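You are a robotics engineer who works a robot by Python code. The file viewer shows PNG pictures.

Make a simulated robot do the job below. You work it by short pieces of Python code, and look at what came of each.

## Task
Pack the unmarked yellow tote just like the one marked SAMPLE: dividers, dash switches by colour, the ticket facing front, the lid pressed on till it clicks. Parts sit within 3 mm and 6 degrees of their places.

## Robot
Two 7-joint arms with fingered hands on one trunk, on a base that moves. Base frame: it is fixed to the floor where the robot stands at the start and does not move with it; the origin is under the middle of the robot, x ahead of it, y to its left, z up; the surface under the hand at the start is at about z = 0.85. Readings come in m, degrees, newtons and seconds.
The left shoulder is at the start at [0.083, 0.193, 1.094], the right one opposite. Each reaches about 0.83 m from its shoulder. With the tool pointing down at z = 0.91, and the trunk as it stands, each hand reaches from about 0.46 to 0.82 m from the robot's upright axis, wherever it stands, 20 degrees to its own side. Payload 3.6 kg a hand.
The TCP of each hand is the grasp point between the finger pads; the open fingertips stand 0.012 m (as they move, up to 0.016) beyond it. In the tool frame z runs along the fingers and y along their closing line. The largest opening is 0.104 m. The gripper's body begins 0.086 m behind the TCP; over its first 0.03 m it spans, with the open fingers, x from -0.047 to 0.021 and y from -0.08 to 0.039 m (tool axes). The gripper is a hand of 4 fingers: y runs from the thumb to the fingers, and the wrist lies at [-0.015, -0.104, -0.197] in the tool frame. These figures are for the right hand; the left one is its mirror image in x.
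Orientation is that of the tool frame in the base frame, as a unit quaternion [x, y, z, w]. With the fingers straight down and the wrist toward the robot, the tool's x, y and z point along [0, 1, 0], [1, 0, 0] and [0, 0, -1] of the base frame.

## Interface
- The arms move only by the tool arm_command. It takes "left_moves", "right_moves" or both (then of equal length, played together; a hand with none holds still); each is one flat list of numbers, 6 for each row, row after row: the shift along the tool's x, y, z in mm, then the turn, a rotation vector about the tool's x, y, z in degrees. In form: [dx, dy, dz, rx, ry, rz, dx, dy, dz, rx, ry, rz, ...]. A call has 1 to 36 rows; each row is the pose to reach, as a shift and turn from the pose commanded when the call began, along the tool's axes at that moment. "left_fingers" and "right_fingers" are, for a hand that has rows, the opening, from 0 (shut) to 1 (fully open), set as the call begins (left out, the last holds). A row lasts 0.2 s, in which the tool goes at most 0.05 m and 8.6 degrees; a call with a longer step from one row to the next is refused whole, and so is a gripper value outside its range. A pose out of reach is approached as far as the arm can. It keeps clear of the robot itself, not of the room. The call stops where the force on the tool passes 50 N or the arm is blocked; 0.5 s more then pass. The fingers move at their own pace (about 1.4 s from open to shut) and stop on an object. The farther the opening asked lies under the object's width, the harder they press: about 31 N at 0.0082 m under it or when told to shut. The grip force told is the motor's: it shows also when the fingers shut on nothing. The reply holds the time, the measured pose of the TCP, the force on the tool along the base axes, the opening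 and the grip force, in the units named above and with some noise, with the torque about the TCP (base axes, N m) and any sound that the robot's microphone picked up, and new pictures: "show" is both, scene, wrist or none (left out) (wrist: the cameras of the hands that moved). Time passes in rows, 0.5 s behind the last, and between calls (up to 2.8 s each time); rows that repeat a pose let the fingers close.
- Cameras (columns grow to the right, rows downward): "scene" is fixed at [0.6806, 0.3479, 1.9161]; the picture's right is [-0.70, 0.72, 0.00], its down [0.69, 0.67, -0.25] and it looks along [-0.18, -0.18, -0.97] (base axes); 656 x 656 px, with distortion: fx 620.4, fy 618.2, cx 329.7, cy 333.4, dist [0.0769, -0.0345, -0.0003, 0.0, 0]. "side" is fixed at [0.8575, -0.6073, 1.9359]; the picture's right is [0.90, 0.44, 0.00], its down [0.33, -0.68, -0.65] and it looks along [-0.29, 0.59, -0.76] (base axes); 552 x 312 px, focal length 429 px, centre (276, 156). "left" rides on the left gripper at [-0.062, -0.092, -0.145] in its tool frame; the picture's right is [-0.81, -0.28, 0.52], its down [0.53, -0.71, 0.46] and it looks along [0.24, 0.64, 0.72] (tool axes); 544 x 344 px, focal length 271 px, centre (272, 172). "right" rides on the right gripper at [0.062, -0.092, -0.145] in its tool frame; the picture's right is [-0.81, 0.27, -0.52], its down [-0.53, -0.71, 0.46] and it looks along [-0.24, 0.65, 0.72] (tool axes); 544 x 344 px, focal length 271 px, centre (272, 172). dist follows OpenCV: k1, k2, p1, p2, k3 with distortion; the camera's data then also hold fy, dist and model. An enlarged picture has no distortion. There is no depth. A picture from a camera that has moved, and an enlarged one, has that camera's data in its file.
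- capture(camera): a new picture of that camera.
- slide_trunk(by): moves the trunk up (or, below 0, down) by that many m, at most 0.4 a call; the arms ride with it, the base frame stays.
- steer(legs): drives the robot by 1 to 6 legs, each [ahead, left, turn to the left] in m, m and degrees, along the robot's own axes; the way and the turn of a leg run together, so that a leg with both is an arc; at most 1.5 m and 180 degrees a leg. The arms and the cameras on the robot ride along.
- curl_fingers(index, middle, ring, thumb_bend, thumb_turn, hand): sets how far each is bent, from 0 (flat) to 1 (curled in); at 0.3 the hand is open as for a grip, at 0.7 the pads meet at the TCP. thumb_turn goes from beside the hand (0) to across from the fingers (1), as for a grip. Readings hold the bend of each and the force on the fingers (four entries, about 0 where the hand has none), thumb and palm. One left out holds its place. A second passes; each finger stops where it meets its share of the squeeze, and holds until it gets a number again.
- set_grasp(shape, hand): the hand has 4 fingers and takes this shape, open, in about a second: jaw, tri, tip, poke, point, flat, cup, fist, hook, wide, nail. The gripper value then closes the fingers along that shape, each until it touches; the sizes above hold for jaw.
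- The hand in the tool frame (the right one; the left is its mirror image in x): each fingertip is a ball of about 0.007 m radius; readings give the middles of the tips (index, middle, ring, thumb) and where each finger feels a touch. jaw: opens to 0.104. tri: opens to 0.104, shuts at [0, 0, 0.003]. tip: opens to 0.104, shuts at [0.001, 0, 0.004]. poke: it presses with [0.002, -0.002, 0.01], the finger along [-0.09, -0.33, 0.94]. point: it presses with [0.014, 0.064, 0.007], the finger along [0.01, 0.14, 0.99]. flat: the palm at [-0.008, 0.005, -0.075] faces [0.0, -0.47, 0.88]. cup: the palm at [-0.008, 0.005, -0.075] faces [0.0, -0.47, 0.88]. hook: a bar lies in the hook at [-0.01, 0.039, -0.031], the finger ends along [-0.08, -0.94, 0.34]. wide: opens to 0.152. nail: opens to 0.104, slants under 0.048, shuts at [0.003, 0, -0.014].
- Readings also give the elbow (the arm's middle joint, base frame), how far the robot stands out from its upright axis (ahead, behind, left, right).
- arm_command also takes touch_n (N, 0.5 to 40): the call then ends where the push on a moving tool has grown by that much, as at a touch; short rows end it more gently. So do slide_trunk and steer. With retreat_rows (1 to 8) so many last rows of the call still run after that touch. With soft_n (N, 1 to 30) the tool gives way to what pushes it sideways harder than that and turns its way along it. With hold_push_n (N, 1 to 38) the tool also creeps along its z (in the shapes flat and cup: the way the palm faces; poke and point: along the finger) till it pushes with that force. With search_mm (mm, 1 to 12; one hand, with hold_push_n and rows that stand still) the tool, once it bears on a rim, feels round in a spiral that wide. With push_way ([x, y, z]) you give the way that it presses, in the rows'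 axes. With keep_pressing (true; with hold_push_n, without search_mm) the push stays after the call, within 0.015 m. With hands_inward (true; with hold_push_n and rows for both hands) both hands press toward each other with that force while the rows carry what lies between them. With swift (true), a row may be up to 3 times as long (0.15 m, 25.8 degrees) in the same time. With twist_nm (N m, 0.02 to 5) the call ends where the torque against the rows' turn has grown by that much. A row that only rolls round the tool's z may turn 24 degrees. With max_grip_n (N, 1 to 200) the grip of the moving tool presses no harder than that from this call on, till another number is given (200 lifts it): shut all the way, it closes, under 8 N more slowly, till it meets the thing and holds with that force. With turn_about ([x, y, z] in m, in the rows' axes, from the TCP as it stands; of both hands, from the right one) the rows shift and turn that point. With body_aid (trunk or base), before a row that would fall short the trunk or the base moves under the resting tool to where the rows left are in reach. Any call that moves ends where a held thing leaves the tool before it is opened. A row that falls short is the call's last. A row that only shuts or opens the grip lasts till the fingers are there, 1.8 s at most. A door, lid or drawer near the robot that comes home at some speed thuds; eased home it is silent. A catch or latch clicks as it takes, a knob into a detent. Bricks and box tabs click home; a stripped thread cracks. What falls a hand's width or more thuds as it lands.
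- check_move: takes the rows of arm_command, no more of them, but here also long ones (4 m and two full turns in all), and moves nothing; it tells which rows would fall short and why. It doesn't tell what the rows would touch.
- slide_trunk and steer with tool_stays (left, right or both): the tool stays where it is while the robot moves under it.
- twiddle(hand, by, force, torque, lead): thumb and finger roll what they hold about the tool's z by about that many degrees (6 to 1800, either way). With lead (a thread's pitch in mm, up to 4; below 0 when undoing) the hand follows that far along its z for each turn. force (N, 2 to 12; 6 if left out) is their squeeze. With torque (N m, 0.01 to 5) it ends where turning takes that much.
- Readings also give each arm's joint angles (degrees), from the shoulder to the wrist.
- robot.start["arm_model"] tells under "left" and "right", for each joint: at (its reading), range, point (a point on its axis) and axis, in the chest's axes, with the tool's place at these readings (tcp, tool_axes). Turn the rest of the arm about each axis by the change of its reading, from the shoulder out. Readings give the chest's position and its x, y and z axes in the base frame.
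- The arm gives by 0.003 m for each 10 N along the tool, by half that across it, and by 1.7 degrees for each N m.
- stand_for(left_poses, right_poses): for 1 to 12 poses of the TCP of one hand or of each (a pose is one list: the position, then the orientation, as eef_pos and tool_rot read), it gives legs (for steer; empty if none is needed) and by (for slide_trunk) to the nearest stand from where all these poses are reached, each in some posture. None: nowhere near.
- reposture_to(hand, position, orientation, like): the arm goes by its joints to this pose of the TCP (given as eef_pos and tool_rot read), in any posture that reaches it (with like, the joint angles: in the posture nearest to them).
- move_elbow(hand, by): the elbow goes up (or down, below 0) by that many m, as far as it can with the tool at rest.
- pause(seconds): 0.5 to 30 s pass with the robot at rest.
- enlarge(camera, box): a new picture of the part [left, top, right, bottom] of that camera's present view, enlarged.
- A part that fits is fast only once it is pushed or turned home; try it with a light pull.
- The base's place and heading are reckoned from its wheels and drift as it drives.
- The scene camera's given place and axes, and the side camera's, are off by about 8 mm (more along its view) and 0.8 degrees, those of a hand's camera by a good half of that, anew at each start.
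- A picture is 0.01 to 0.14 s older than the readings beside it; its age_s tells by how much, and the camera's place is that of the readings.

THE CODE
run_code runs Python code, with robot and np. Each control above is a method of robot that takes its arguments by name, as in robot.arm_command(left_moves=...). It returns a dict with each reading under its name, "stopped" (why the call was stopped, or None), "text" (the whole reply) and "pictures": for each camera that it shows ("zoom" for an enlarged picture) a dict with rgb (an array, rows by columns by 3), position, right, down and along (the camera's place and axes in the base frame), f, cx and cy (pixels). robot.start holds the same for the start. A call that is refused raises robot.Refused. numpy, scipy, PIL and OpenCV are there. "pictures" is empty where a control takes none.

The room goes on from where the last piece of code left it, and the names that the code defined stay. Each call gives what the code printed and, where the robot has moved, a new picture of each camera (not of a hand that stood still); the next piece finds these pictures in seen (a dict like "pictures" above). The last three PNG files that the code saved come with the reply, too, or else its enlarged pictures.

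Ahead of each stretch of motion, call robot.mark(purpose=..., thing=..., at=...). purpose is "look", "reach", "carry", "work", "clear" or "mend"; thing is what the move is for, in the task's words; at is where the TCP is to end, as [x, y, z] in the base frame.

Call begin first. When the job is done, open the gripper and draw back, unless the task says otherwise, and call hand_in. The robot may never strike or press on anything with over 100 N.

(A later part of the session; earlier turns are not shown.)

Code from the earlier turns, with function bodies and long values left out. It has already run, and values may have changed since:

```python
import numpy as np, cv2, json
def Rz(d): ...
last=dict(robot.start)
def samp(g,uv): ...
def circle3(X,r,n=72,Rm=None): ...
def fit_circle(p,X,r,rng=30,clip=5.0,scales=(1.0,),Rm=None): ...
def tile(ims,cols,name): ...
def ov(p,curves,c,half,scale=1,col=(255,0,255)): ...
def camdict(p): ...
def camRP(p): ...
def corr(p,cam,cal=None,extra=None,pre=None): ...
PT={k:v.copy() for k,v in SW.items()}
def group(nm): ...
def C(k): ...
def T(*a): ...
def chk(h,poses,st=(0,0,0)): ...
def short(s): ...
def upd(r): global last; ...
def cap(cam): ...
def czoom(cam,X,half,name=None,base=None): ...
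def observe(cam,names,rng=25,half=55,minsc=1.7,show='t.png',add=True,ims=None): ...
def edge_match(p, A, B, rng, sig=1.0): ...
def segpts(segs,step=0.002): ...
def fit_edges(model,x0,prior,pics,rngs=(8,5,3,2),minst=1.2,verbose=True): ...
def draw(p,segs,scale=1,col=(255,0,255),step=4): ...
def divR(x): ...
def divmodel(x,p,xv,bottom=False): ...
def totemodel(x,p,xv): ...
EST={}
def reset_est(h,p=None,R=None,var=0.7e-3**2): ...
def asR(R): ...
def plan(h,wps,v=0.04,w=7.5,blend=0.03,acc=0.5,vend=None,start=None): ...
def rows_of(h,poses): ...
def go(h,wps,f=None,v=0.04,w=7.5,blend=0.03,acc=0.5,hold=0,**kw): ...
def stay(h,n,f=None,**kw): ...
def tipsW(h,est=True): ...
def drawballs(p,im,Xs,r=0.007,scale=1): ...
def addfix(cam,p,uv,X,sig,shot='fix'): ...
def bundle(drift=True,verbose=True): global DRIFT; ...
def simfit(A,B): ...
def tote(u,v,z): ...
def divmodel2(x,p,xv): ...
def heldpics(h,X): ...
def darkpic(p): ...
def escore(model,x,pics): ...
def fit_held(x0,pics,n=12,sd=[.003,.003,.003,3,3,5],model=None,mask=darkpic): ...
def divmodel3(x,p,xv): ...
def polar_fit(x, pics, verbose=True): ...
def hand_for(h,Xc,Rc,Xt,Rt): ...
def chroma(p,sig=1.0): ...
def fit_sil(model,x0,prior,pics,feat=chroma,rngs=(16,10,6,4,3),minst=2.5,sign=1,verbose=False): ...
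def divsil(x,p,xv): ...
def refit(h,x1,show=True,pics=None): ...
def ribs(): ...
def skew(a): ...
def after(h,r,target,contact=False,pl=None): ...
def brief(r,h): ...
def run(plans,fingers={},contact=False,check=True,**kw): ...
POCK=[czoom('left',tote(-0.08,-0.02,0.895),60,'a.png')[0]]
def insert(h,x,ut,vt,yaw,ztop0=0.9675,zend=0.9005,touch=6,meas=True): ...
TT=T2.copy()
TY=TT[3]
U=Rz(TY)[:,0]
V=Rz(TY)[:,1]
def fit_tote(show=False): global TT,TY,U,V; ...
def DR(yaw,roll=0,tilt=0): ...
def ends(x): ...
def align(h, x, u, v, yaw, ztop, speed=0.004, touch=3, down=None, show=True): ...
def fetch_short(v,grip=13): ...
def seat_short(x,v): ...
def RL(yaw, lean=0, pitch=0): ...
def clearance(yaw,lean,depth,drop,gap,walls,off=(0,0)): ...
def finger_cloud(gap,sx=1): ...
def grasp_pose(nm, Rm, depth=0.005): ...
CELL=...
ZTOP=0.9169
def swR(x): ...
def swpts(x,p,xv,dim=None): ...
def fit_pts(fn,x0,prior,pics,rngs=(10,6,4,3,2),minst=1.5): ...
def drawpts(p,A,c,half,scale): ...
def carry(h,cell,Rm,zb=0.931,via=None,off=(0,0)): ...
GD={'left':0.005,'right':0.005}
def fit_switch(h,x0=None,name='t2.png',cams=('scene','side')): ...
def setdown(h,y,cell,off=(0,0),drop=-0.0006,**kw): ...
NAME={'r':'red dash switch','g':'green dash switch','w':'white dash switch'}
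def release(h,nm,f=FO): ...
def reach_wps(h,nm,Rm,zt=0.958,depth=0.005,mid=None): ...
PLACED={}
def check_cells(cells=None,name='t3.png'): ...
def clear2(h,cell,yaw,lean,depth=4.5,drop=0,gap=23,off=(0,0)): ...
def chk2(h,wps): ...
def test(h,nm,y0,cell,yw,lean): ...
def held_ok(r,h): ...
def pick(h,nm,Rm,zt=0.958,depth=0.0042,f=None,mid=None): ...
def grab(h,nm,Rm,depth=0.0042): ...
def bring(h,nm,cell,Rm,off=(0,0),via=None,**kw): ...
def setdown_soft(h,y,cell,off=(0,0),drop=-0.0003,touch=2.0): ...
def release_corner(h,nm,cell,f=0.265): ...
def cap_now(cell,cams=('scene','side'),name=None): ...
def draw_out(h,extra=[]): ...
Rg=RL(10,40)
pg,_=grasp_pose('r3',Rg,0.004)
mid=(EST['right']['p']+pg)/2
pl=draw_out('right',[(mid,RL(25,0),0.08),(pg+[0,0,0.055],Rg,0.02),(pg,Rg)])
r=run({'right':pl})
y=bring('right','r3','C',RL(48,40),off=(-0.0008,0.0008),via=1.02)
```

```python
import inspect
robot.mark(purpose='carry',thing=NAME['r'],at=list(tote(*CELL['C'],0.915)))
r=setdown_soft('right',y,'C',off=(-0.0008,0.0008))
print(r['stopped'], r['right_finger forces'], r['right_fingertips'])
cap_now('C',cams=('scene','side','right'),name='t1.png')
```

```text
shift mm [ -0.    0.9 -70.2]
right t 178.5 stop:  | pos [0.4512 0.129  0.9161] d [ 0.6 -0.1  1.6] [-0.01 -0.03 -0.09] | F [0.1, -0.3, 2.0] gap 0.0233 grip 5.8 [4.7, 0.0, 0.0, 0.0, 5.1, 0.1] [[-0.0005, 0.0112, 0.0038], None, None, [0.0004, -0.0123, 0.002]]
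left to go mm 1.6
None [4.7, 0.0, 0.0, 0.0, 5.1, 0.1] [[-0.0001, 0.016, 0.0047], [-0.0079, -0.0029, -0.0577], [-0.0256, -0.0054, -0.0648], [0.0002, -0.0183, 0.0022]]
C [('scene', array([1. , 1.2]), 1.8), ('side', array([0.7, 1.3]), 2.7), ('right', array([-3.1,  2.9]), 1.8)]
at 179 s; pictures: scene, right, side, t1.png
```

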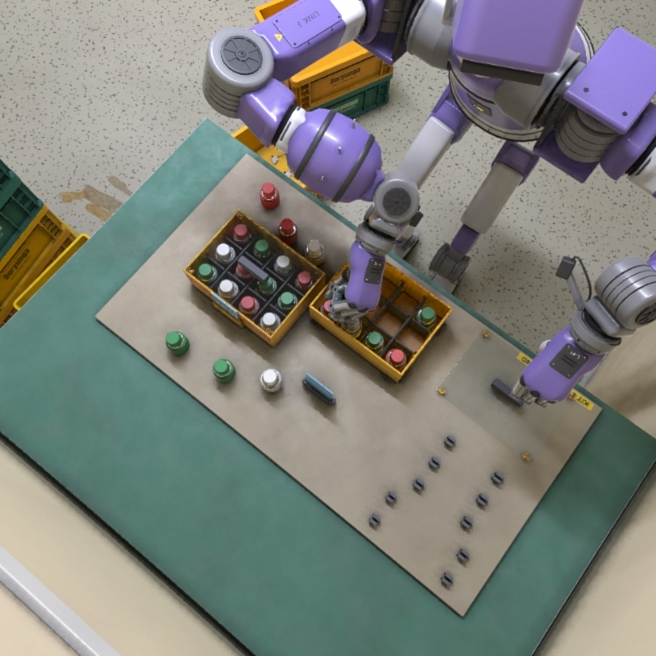

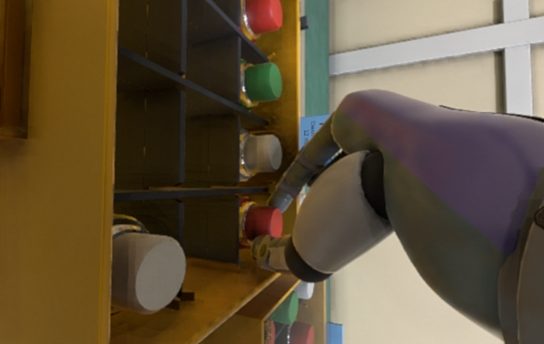

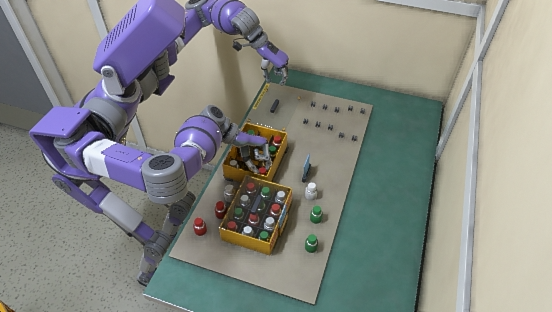

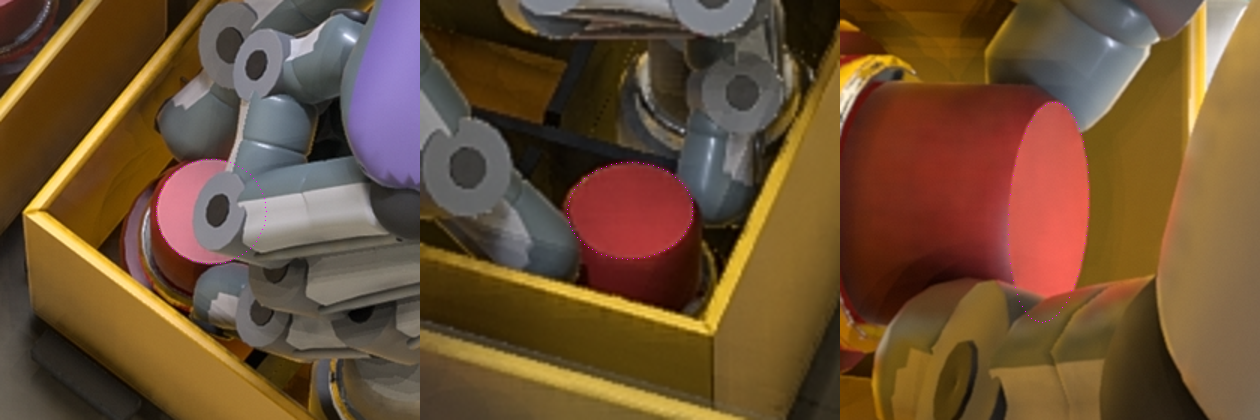

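```python
r=release('right','r3',f=0.274)
PLACED['C']='r3'
print(r['right_finger forces'], r['right_fingertips'])
cap_now('C',cams=('scene','side','right'),name='t1.png')
```

```text
right t 179.6 stop:  | pos [0.4504 0.1287 0.9142] d [-0.2 -0.4 -0.3] [-0.01 -0.03 -0.09] | F [-0.2, 0.09, 0.66] gap 0.0284 grip 0.0 [0.4, 0.0, 0.0, 0.0, 0.0, 0.0] [[0.0016, 0.0245, 0.009], None, None, None]
[0.4, 0.0, 0.0, 0.0, 0.0, 0.0] [[0.0006, 0.0196, 0.0037], [-0.008, -0.0039, -0.0545], [-0.0246, -0.0066, -0.0618], [-0.0005, -0.021, 0.0009]]
C [('scene', array([0.7, 1.3]), 1.8), ('side', array([0.6, 1.1]), 2.8), ('right', array([-3.4,  2.6]), 2.3)]
at 180 s; pictures: scene, right, side, t1.png
```

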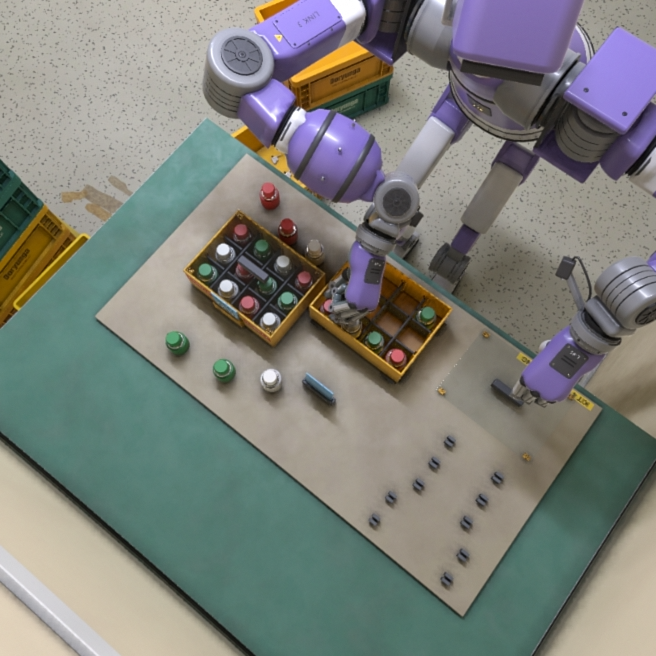

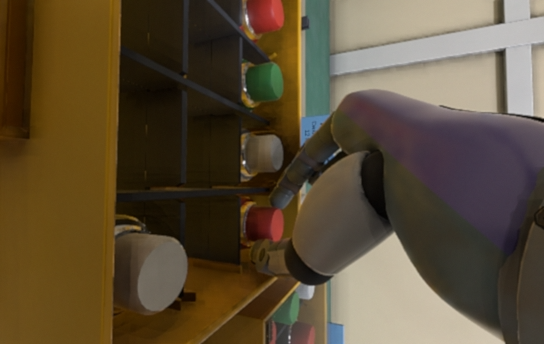

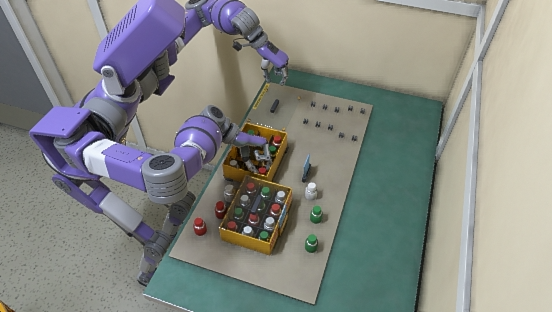

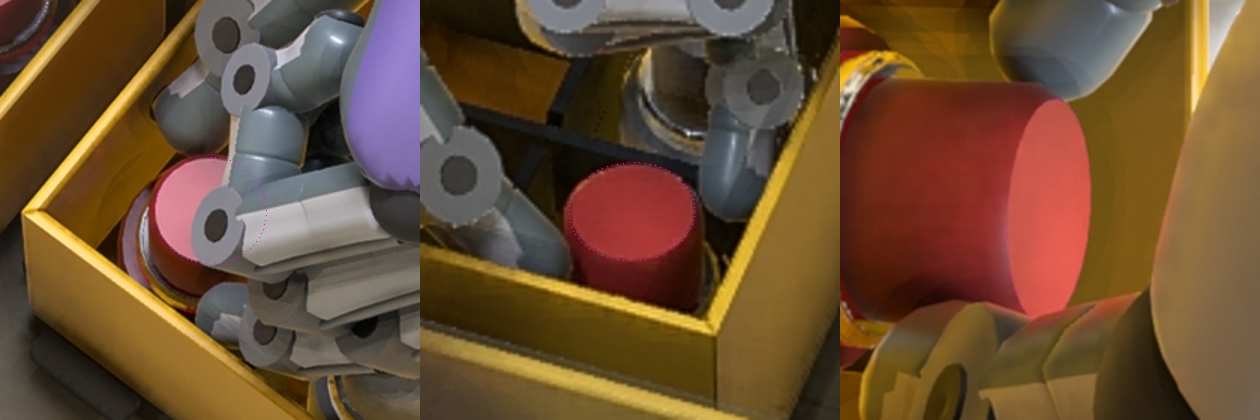

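```python
def draw_out(h,extra=[],**kw):
    e=EST[h]; ax=-e['R'][:,2]; p0=e['p'].copy()
    pl=[(p0+ax*d,e['R']) for d in(0.002,0.006,0.012)]
    return pl+plan(h,[(p0+ax*0.022+[0,0,0.03],None,0.02)]+extra,v=0.038,w=8,acc=0.5,start=pl[-1])
print(clear2('right','E',42,-40,gap=28), clear2('right','E',42,-40,gap=23), clear2('right','E',45,-40,gap=28), clear2('right','E',40,-40,gap=28,off=(3.7,-3.8)), clear2('right','E',45,-40,gap=30,off=(3.7,-3.8)))
r=run({'right':draw_out('right')},contact=False)
cap_now('C',cams=('scene','side'),name='t1.png')
```

```text
([np.float64(-1.0), np.float64(-0.5)], np.float64(6.0)) ([np.float64(0.4), np.float64(1.4)], np.float64(6.2)) ([np.float64(-2.3), np.float64(0.3)], np.float64(6.3)) ([np.float64(2.7), np.float64(3.7)], np.float64(0.9)) ([np.float64(0.9), np.float64(3.3)], np.float64(1.9))
right t 181.3 stop:  | pos [0.4402 0.1376 0.9614] d [0.8 0.3 0. ] [-0.1   0.01 -0.1 ] | F [0.5, -0.3, 0.7] gap 0.0301 grip 0.1 [0.0, 0.0, 0.0, 0.1, 0.0, 0.1] 
C [('scene', array([0.8, 1. ]), 3.0), ('side', array([0.7, 1.1]), 2.8)]
at 181 s; pictures: scene, right, side, t1.png
```

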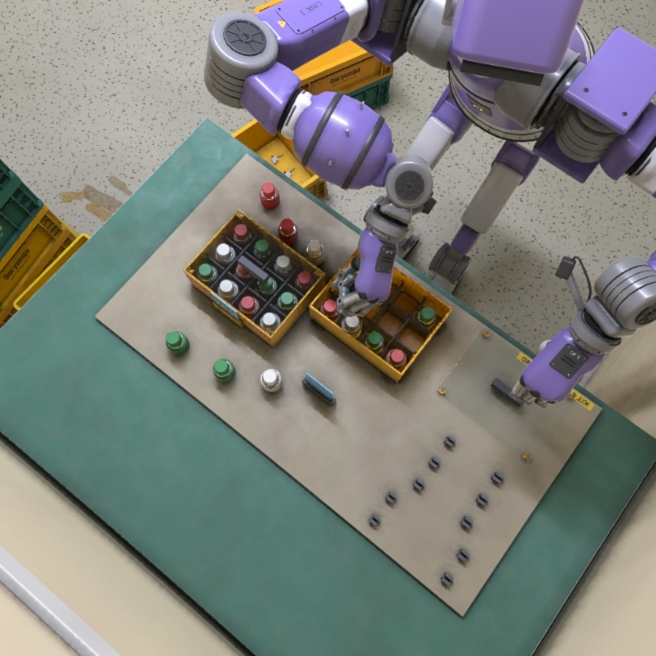

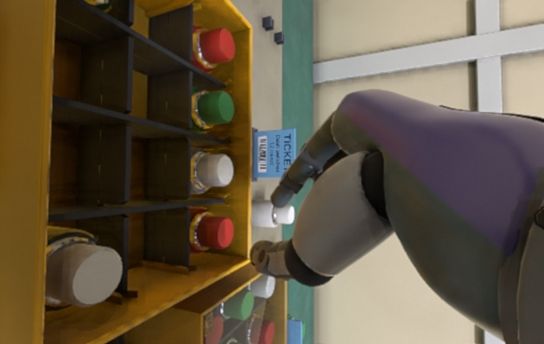

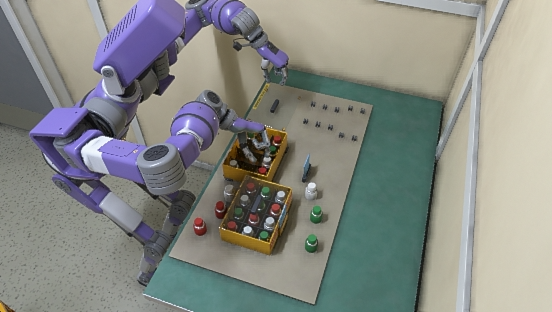

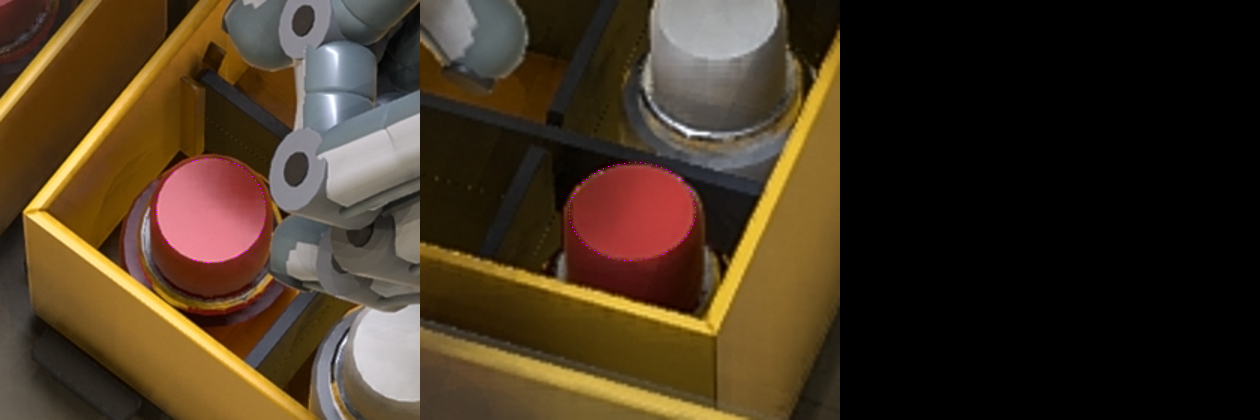

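```python
fit_tote(True)
check_cells(name='t2.png')
cap_now('E',name='t1.png')
```

```text
tote moved (u,v) mm [ 0.   0.  -0.2] yaw 0.0 score 378 [0.3969 0.1916 0.9249 6.9417]
L w4 | scene d(u,v)=(-0.8,-0.5) r1.00 sc2.7 | side d(u,v)=(-0.8,-0.5) r1.02 sc2.6
H g4 | scene d(u,v)=(-0.4,-0.6) r1.00 sc2.4 | side d(u,v)=(0.5,0.2) r0.97 sc1.8
D r4 | scene d(u,v)=(0.4,0.1) r1.00 sc3.3 | side d(u,v)=(0.2,0.3) r1.01 sc2.5
I w3 | scene d(u,v)=(-1.2,3.9) r0.99 sc0.4 | side d(u,v)=(1.2,-0.8) r1.03 sc2.9
E g1 | scene d(u,v)=(3.6,-3.8) r1.00 sc2.4 | side d(u,v)=(4.0,-4.5) r0.97 sc0.8
C r3 | scene d(u,v)=(0.8,1.0) r1.00 sc3.0 | side d(u,v)=(0.7,1.1) r1.02 sc2.8
E [('scene', array([ 3.6, -3.8]), 2.4), ('side', array([ 4. , -4.5]), 0.8)]
at 181 s; pictures: t3.png, t2.png, t1.png
```

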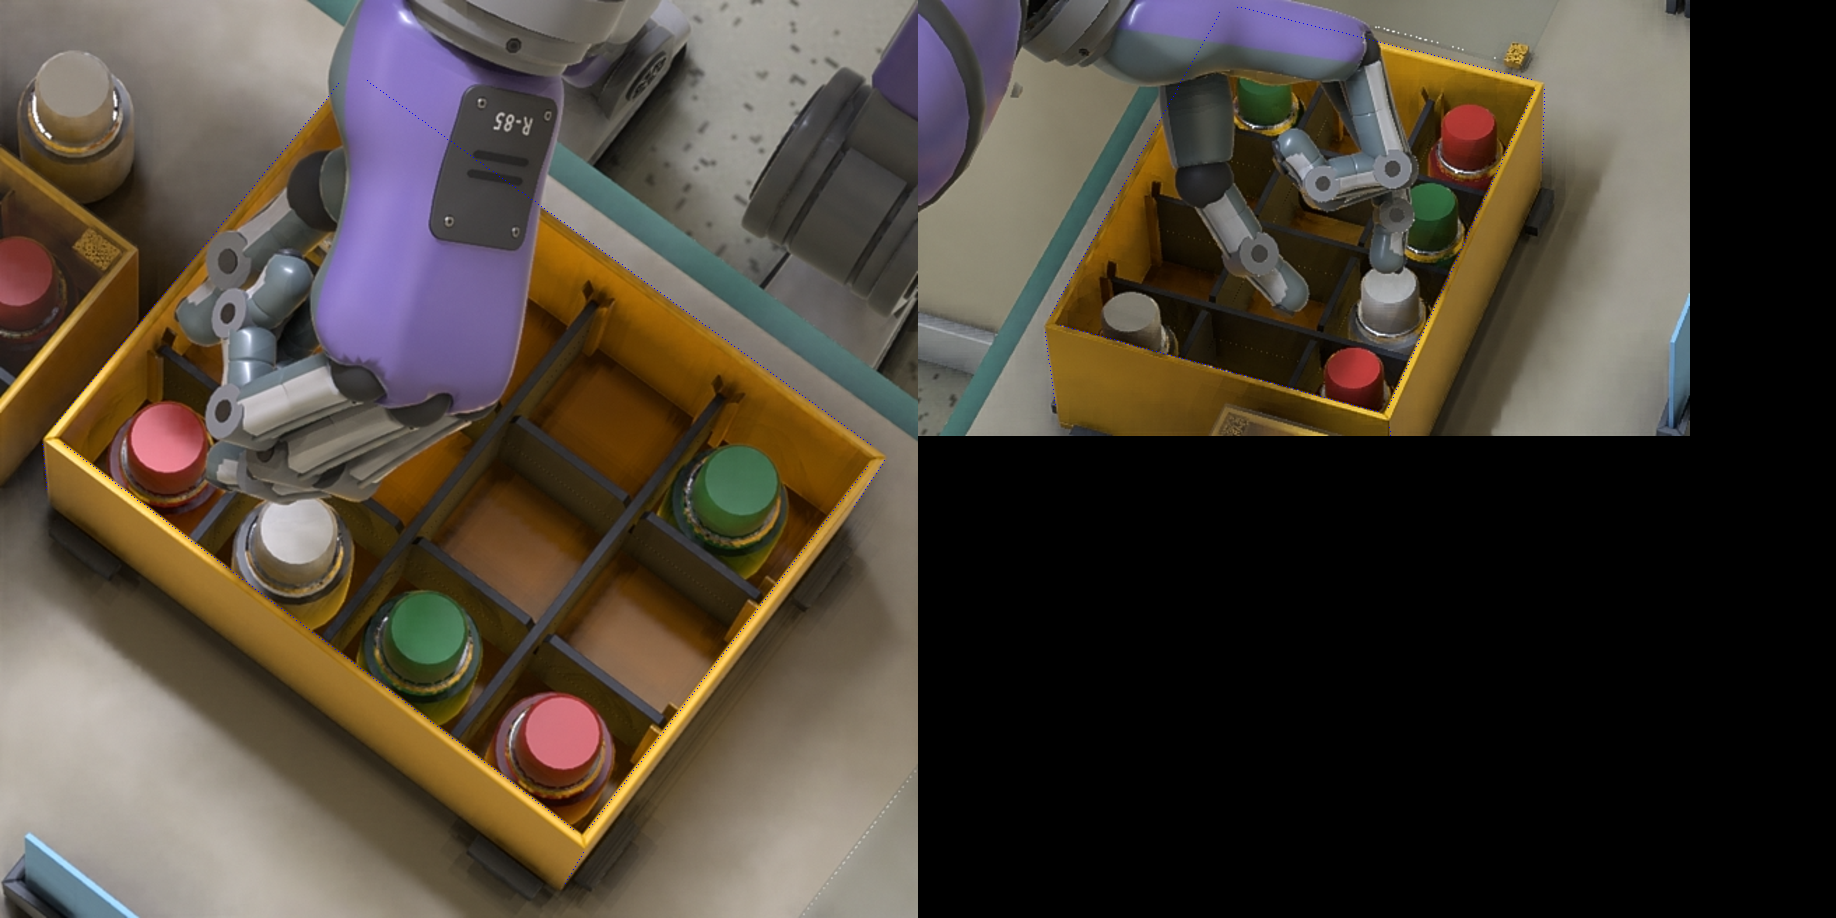

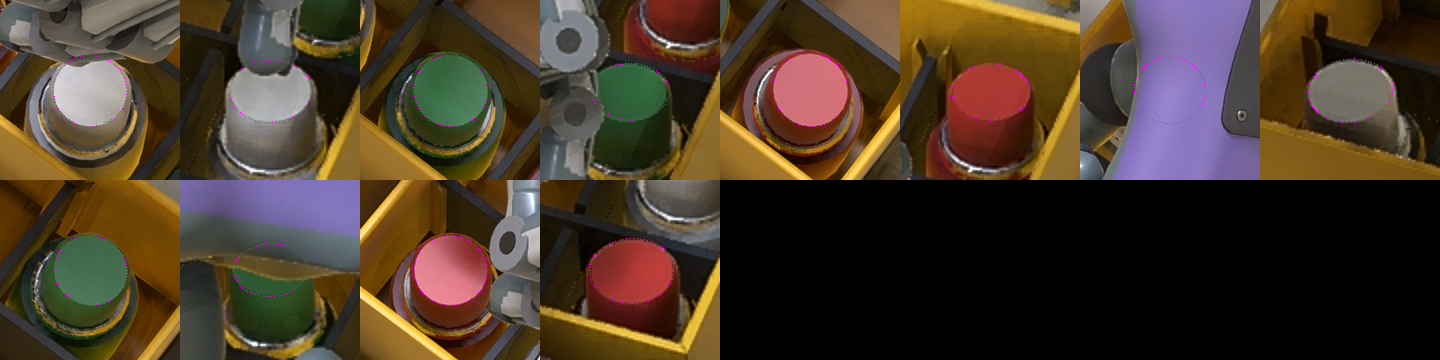

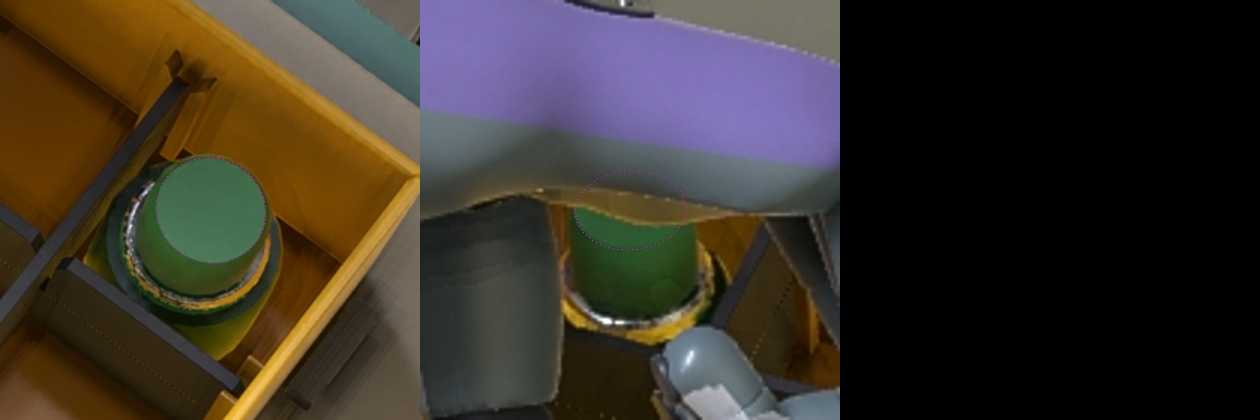

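```python
for yw in (38,40,42,44):
    print(yw, clear2('right','E',yw,-40,gap=28.5,off=(0.8,-0.8)), clear2('right','E',yw,-40,gap=30,off=(3.6,-3.8)))
PT['E']=tote(CELL['E'][0]+0.0036,CELL['E'][1]-0.0038,ZTOP); NAME['E']=NAME['g']
Rm=RL(42,-40); pg,Rg=grasp_pose('E',Rm,0.004); ax=-Rm[:,2]
wps=[(pg+ax*0.03+[0,0,0.03],Rm,0.02),(pg+ax*0.02,Rm,0.008),(pg,Rm)]
pl=plan('right',wps,v=0.036,w=8,acc=0.3); print(len(pl))
print(robot.check_move(right_moves=rows_of('right',pl))['text'][:300])
for p,R in pl: print((Rz(-TY)@(p-np.r_[TT[:2],0])*1000).round(1))
```

```text
38 ([np.float64(-0.9), np.float64(1.5)], np.float64(3.2)) ([np.float64(1.3), np.float64(4.1)], np.float64(0.6))
40 ([np.float64(-0.4), np.float64(0.5)], np.float64(4.2)) ([np.float64(1.8), np.float64(3.1)], np.float64(0.9))
42 ([np.float64(-0.4), np.float64(0.1)], np.float64(5.1)) ([np.float64(2.2), np.float64(2.4)], np.float64(2.1))
44 ([np.float64(-1.2), np.float64(0.6)], np.float64(6.0)) ([np.float64(1.4), np.float64(2.9)], np.float64(2.5))
15
every row is in reach
right fingertips at the last pose, as now bent (base frame): [[0.359, 0.27, 0.913], [0.372, 0.225, 0.948], [0.383, 0.211, 0.942], [0.332, 0.237, 0.914]]
[ 34.2 -56.6 961.5]
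[ 30.1 -49.6 962. ]
[ 24.  -39.2 962.6]
[ 17.8 -28.7 963.3]
[ 11.6 -18.1 964. ]
[  5.4  -7.6 964.6]
[ -0.8   3.  965.3]
[ -7.   13.5 966. ]
[-13.2  24.1 966.6]
[-19.4  34.6 967.3]
[-24.9  43.9 966.3]
[-30.9  53.4 956. ]
[-34.6  57.7 931.9]
[-40.4  64.2 919.6]
[-42.8  66.8 915.4]
at 181 s; pictures: scene, side
```

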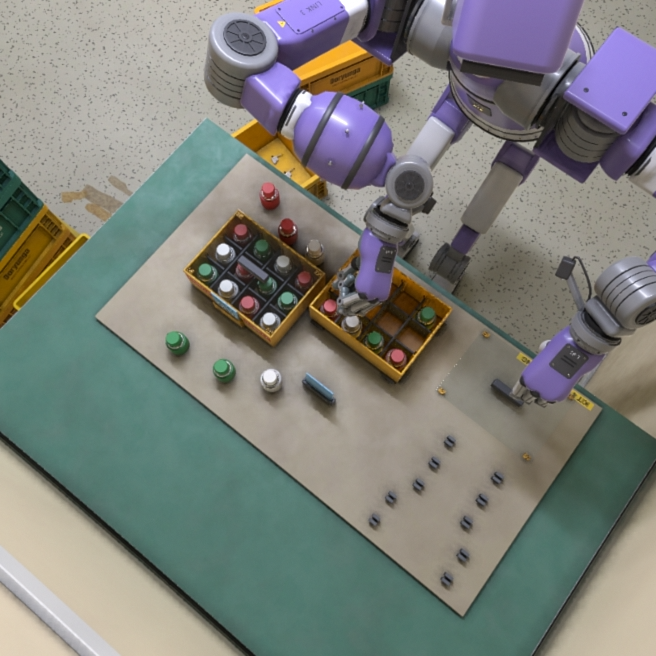

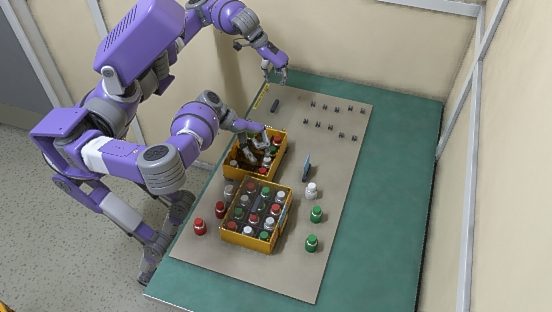

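```python
robot.mark(purpose='mend',thing='green dash switch in the corner cell',at=list(pg))
pl=plan('right',[(pg+ax*0.03+[0,0,0.025],Rm,0.02),(pg+ax*0.02,Rm)],v=0.036,w=8,acc=0.5)+[(pg+ax*d,Rm) for d in (0.012,0.006,0.002,0)]
r=run({'right':pl}); GD['right']=0.004
print(r['right_finger forces'],r['right_fingertips'])
cap_now('E',cams=('scene','side','right'),name='t1.png')
```

```text
right t 185.1 stop:  | pos [0.348  0.2529 0.9157] d [1.2 0.  0.2] [-0.02  0.09  0.21] | F [-0.5, 0.4, -0.1] gap 0.0301 grip 0.2 [0.1, 0.0, 0.1, 0.0, 0.1, 0.0] 
[0.1, 0.0, 0.1, 0.0, 0.1, 0.0] [[0.001, 0.0208, 0.0047], [-0.0074, -0.0048, -0.0476], [-0.0247, -0.0073, -0.055], [-0.0005, -0.021, 0.0009]]
E [('scene', array([ 3.7, -3.8]), 3.0), ('side', array([-0.9, -8.7]), 0.4), ('right', array([ 2.9, -2.2]), 2.1)]
at 185 s; pictures: scene, right, side, t1.png
```

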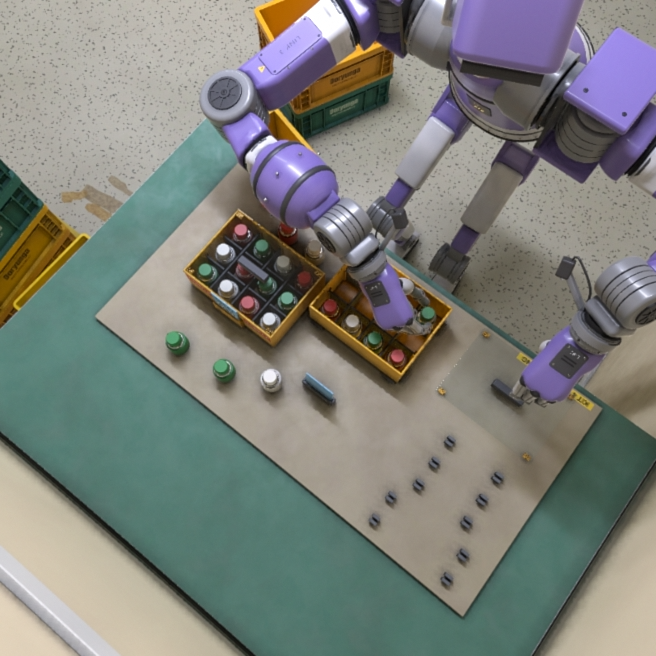

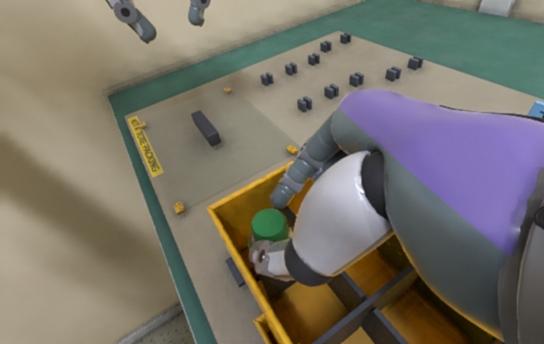

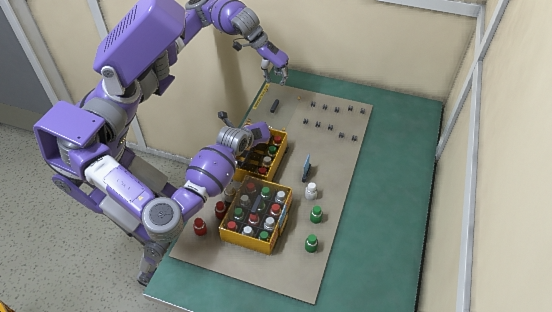

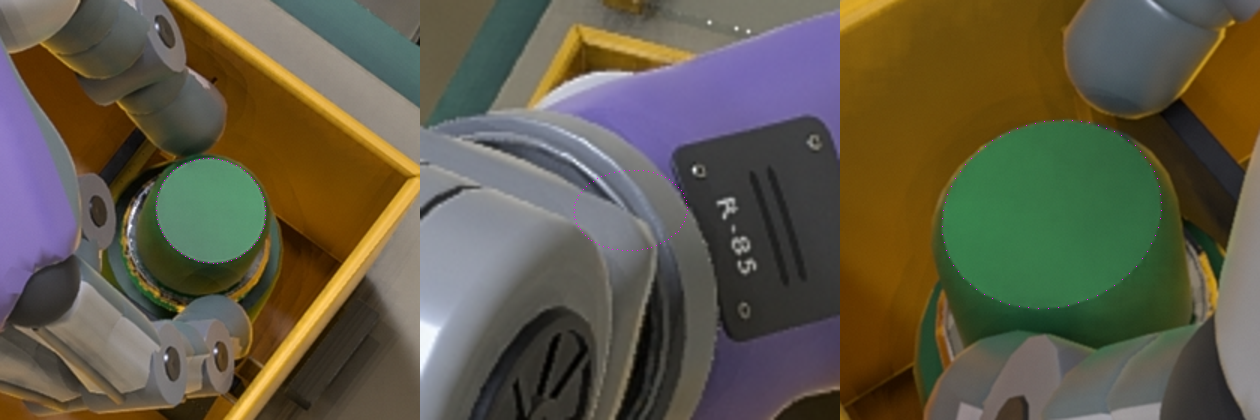

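```python
LIDP=[]
for X,hf in [((0.34,0.44,0.87),95),((0.34,0.44,0.88),45)]:
    LIDP.append(czoom('right',np.array(X),hf)[1])
POCK.append(czoom('right',tote(-0.079,0.035,0.892),45)[1])
tile([LIDP[0]['rgb'],LIDP[1]['rgb'],POCK[-1]['rgb']],3,'t3.png')
r=grab('right','E',Rm,0.004)
print(r['right_finger forces'],r['right_touch'])
cap_now('E',cams=('scene','right'),name='t1.png')
```

```text
Traceback (most recent call last):
  File "code104", line 6, in <module>
    tile([LIDP[0]['rgb'],LIDP[1]['rgb'],POCK[-1]['rgb']],3,'t3.png')
    ~~~~^^^^^^^^^^^^^^^^^^^^^^^^^^^^^^^^^^^^^^^^^^^^^^^^^^^^^^^^^^^^
  File "code9", line 42, in tile
    w=max(i.size[0] for i in ims);h=max(i.size[1] for i in ims)
  File "code9", line 42, in <genexpr>
    w=max(i.size[0] for i in ims);h=max(i.size[1] for i in ims)
          ~~~~~~^^^
TypeError: 'int' object is not subscriptable
at 185 s; pictures: 1468_zoom.png, 1470_zoom.png, 1472_zoom.png
```

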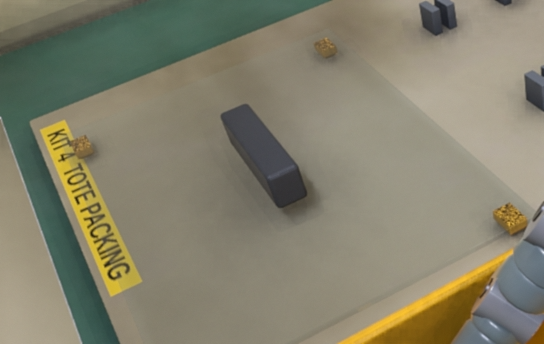

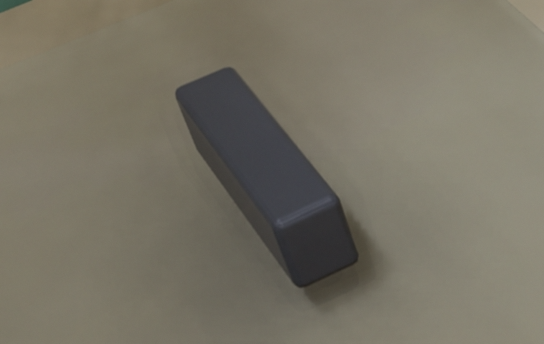

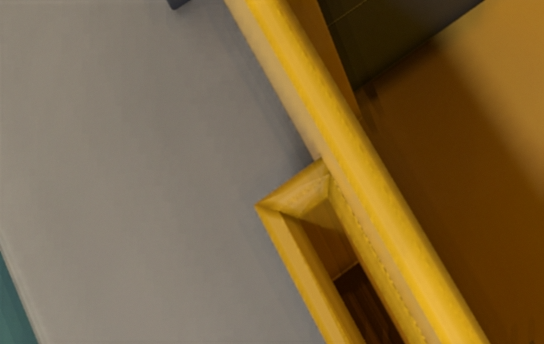

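```python
LIDP.append(czoom('right',np.array((0.29,0.345,0.868)),40)[1])
LIDP.append(czoom('right',np.array((0.41,0.36,0.868)),40)[1])
LIDP.append(corr(cap('right'),'right'))
r=grab('right','E',Rm,0.004)
print(r['right_finger forces'],r['right_touch'])
cap_now('E',cams=('scene','right'),name='t1.png')
```

```text
right t 186.4 stop:  | pos [0.346  0.2516 0.9147] d [-0.3 -1.2 -0.7] [-0.02  0.09  0.21] | F [-0.1, 0.4, 0.7] gap 0.0228 grip 6.2 [4.7, 0.0, 0.0, 0.0, 4.5, 0.0] [[0.0005, 0.011, 0.0045], None, None, [0.0009, -0.0132, 0.0027]]
[4.7, 0.0, 0.0, 0.0, 4.5, 0.0] [[0.0005, 0.011, 0.0045], None, None, [0.0009, -0.0132, 0.0027]]
E [('scene', array([ 3.3, -3.5]), 3.0), ('right', array([ 1.9, -2.2]), 2.1)]
at 186 s; pictures: scene, right, side, t1.png
```

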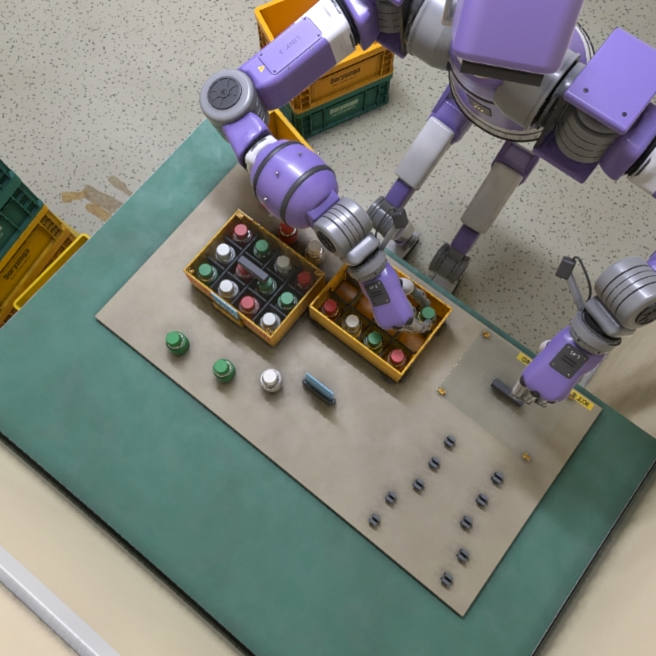

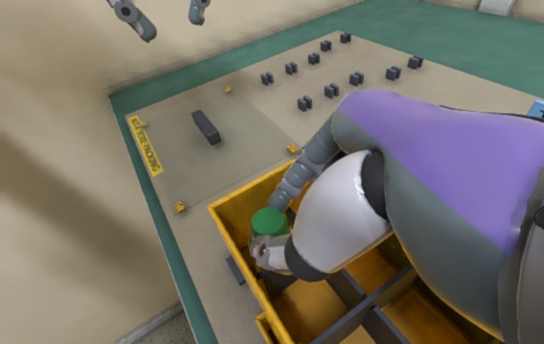

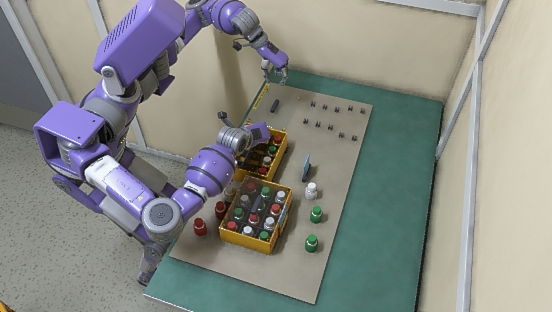

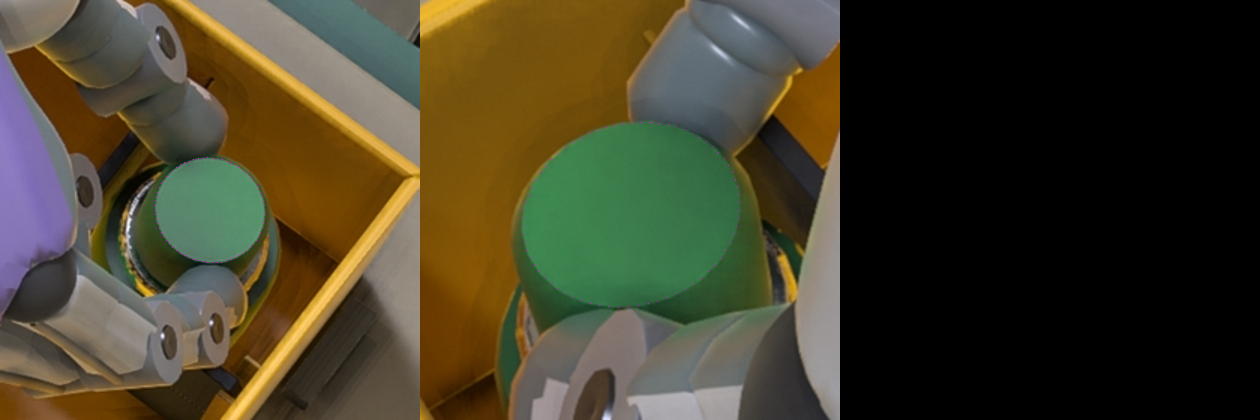

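```python
e=EST['right']; p0=e['p'].copy(); d=U*(-0.0028)+V*0.0030
robot.mark(purpose='mend',thing='green dash switch in the corner cell',at=list(p0+d))
pl=[(p0+d*a+[0,0,z],e['R']) for a,z in[(0,0.002),(0.4,0.0035),(1,0.0035),(1,0.0015),(1,-0.0002)]]
r=run({'right':pl},contact=True)
print(r['right_finger forces'],r['right_touch'])
cap_now('E',cams=('scene','right'),name='t1.png')
```

```text
right t 187.7 stop:  | pos [0.3439 0.2562 0.9147] d [ 0.7  0.8 -0.5] [-0.02  0.09  0.21] | F [-0.2, -0.3, -0.3] gap 0.0225 grip 5.6 [4.8, 0.0, 0.0, 0.1, 4.8, 0.0] [[-0.0001, 0.0112, 0.0042], None, None, [0.0011, -0.012, 0.0026]]
[4.8, 0.0, 0.0, 0.1, 4.8, 0.0] [[-0.0001, 0.0112, 0.0042], None, None, [0.0011, -0.012, 0.0026]]
E [('scene', array([0.9, 1. ]), 3.0), ('right', array([0.1, 1.9]), 2.0)]
at 188 s; pictures: scene, right, side, t1.png
```

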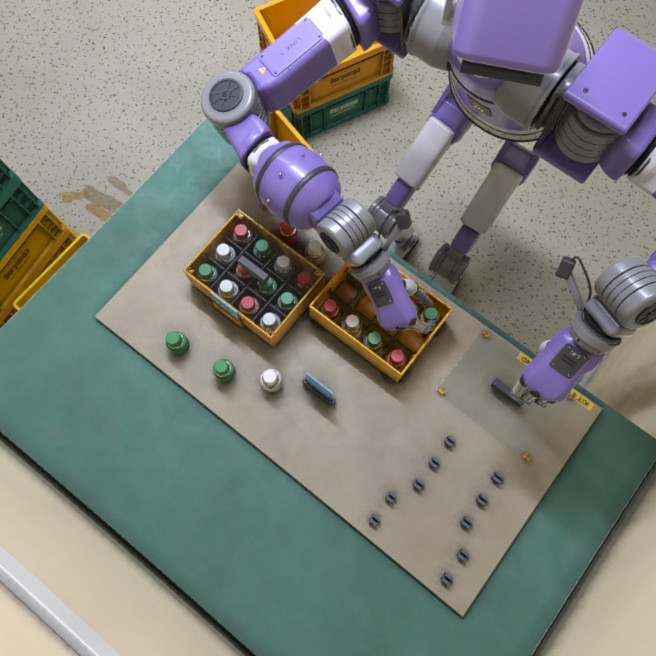

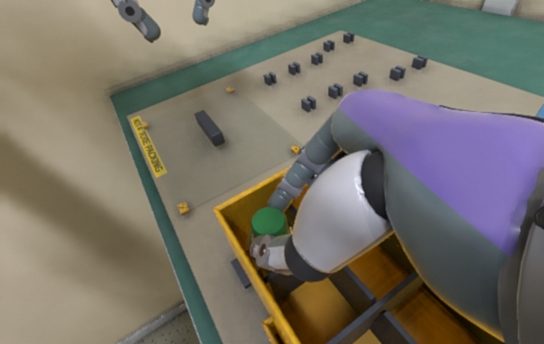

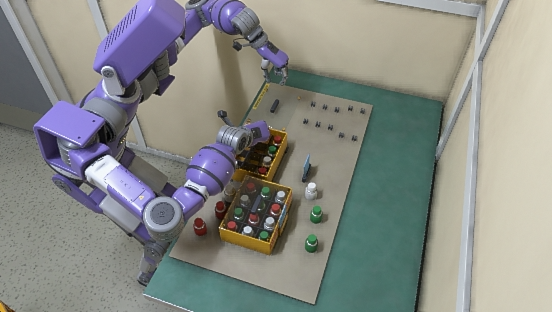

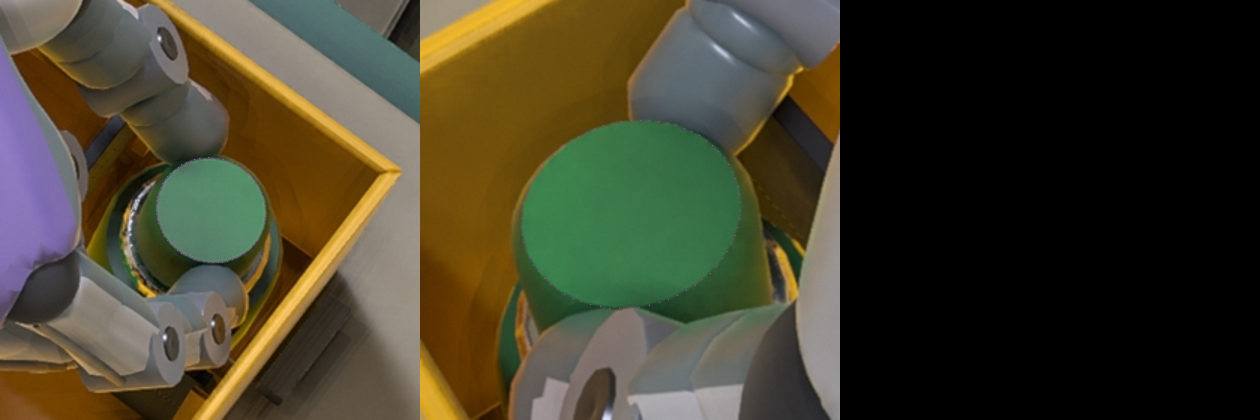

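```python
e=EST['right']; p0=e['p'].copy(); d=V*(-0.0017)+U*(-0.0002)
pl=[(p0+d*a+[0,0,z],e['R']) for a,z in[(0.3,0.002),(1,0.002),(1,-0.0001)]]
r=run({'right':pl},contact=True)
print(r['right_finger forces'],r['right_touch'])
cap_now('E',cams=('scene','right'),name='t1.png')
```

```text
right t 188.6 stop:  | pos [0.3441 0.2532 0.9157] d [ 0.9 -0.5  0.6] [-0.02  0.09  0.21] | F [0.2, -0.5, -0.3] gap 0.0225 grip 6.4 [4.9, 0.0, 0.0, 0.0, 4.9, 0.0] [[-0.0001, 0.0107, 0.0037], None, None, [0.0011, -0.0123, 0.0031]]
[4.9, 0.0, 0.0, 0.0, 4.9, 0.0] [[-0.0001, 0.0107, 0.0037], None, None, [0.0011, -0.0123, 0.0031]]
E [('scene', array([ 0.9, -1.7]), 3.0), ('right', array([-0.6, -1.1]), 2.0)]
at 189 s; pictures: scene, side, t1.png
```

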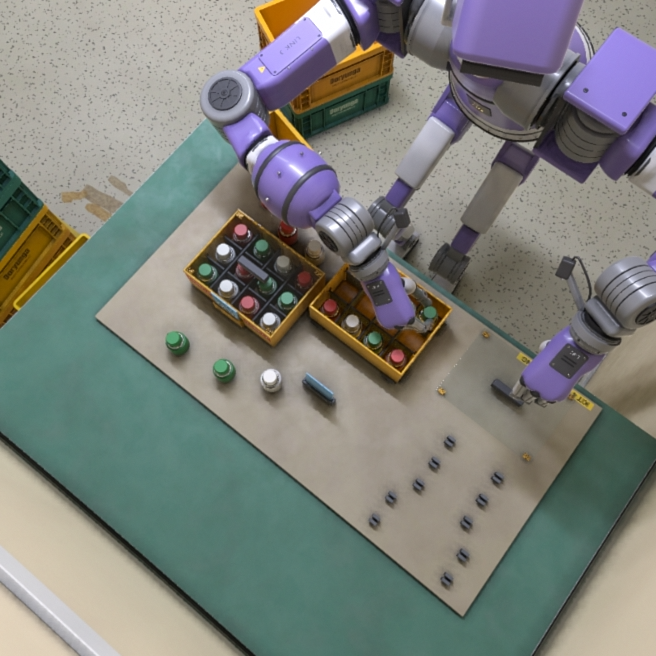

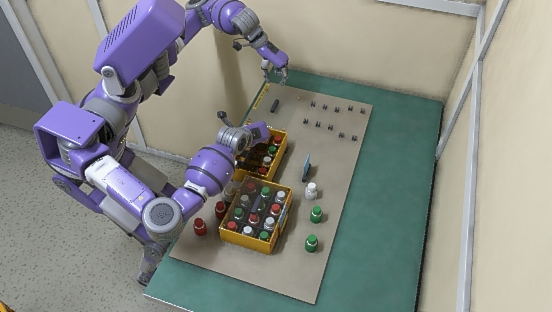

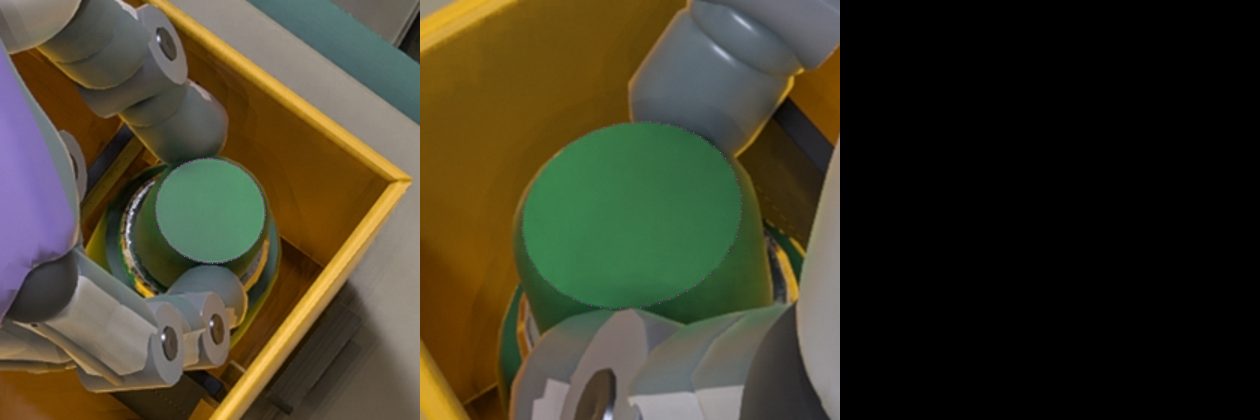

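```python
r=release('right','g1',f=0.274)
print(r['right_finger forces'], r['right_fingertips'])
cap_now('E',cams=('scene','right'),name='t1.png')
```

```text
right t 189.7 stop:  | pos [0.344  0.2534 0.9158] d [ 0.8 -0.3  0.7] [-0.02  0.09  0.21] | F [-0.24, 0.16, -0.15] gap 0.0283 grip 0.0 [0.0, 0.0, 0.1, 0.0, 0.0, 0.1] 
[0.0, 0.0, 0.1, 0.0, 0.0, 0.1] [[-0.0003, 0.02, 0.0042], [-0.0079, -0.0035, -0.0538], [-0.0249, -0.0068, -0.0611], [-0.0002, -0.0216, 0.0034]]
E [('scene', array([ 0.8, -1.3]), 3.0), ('right', array([-0.8, -0.8]), 2.2)]
at 190 s; pictures: scene, right, side, t1.png
```

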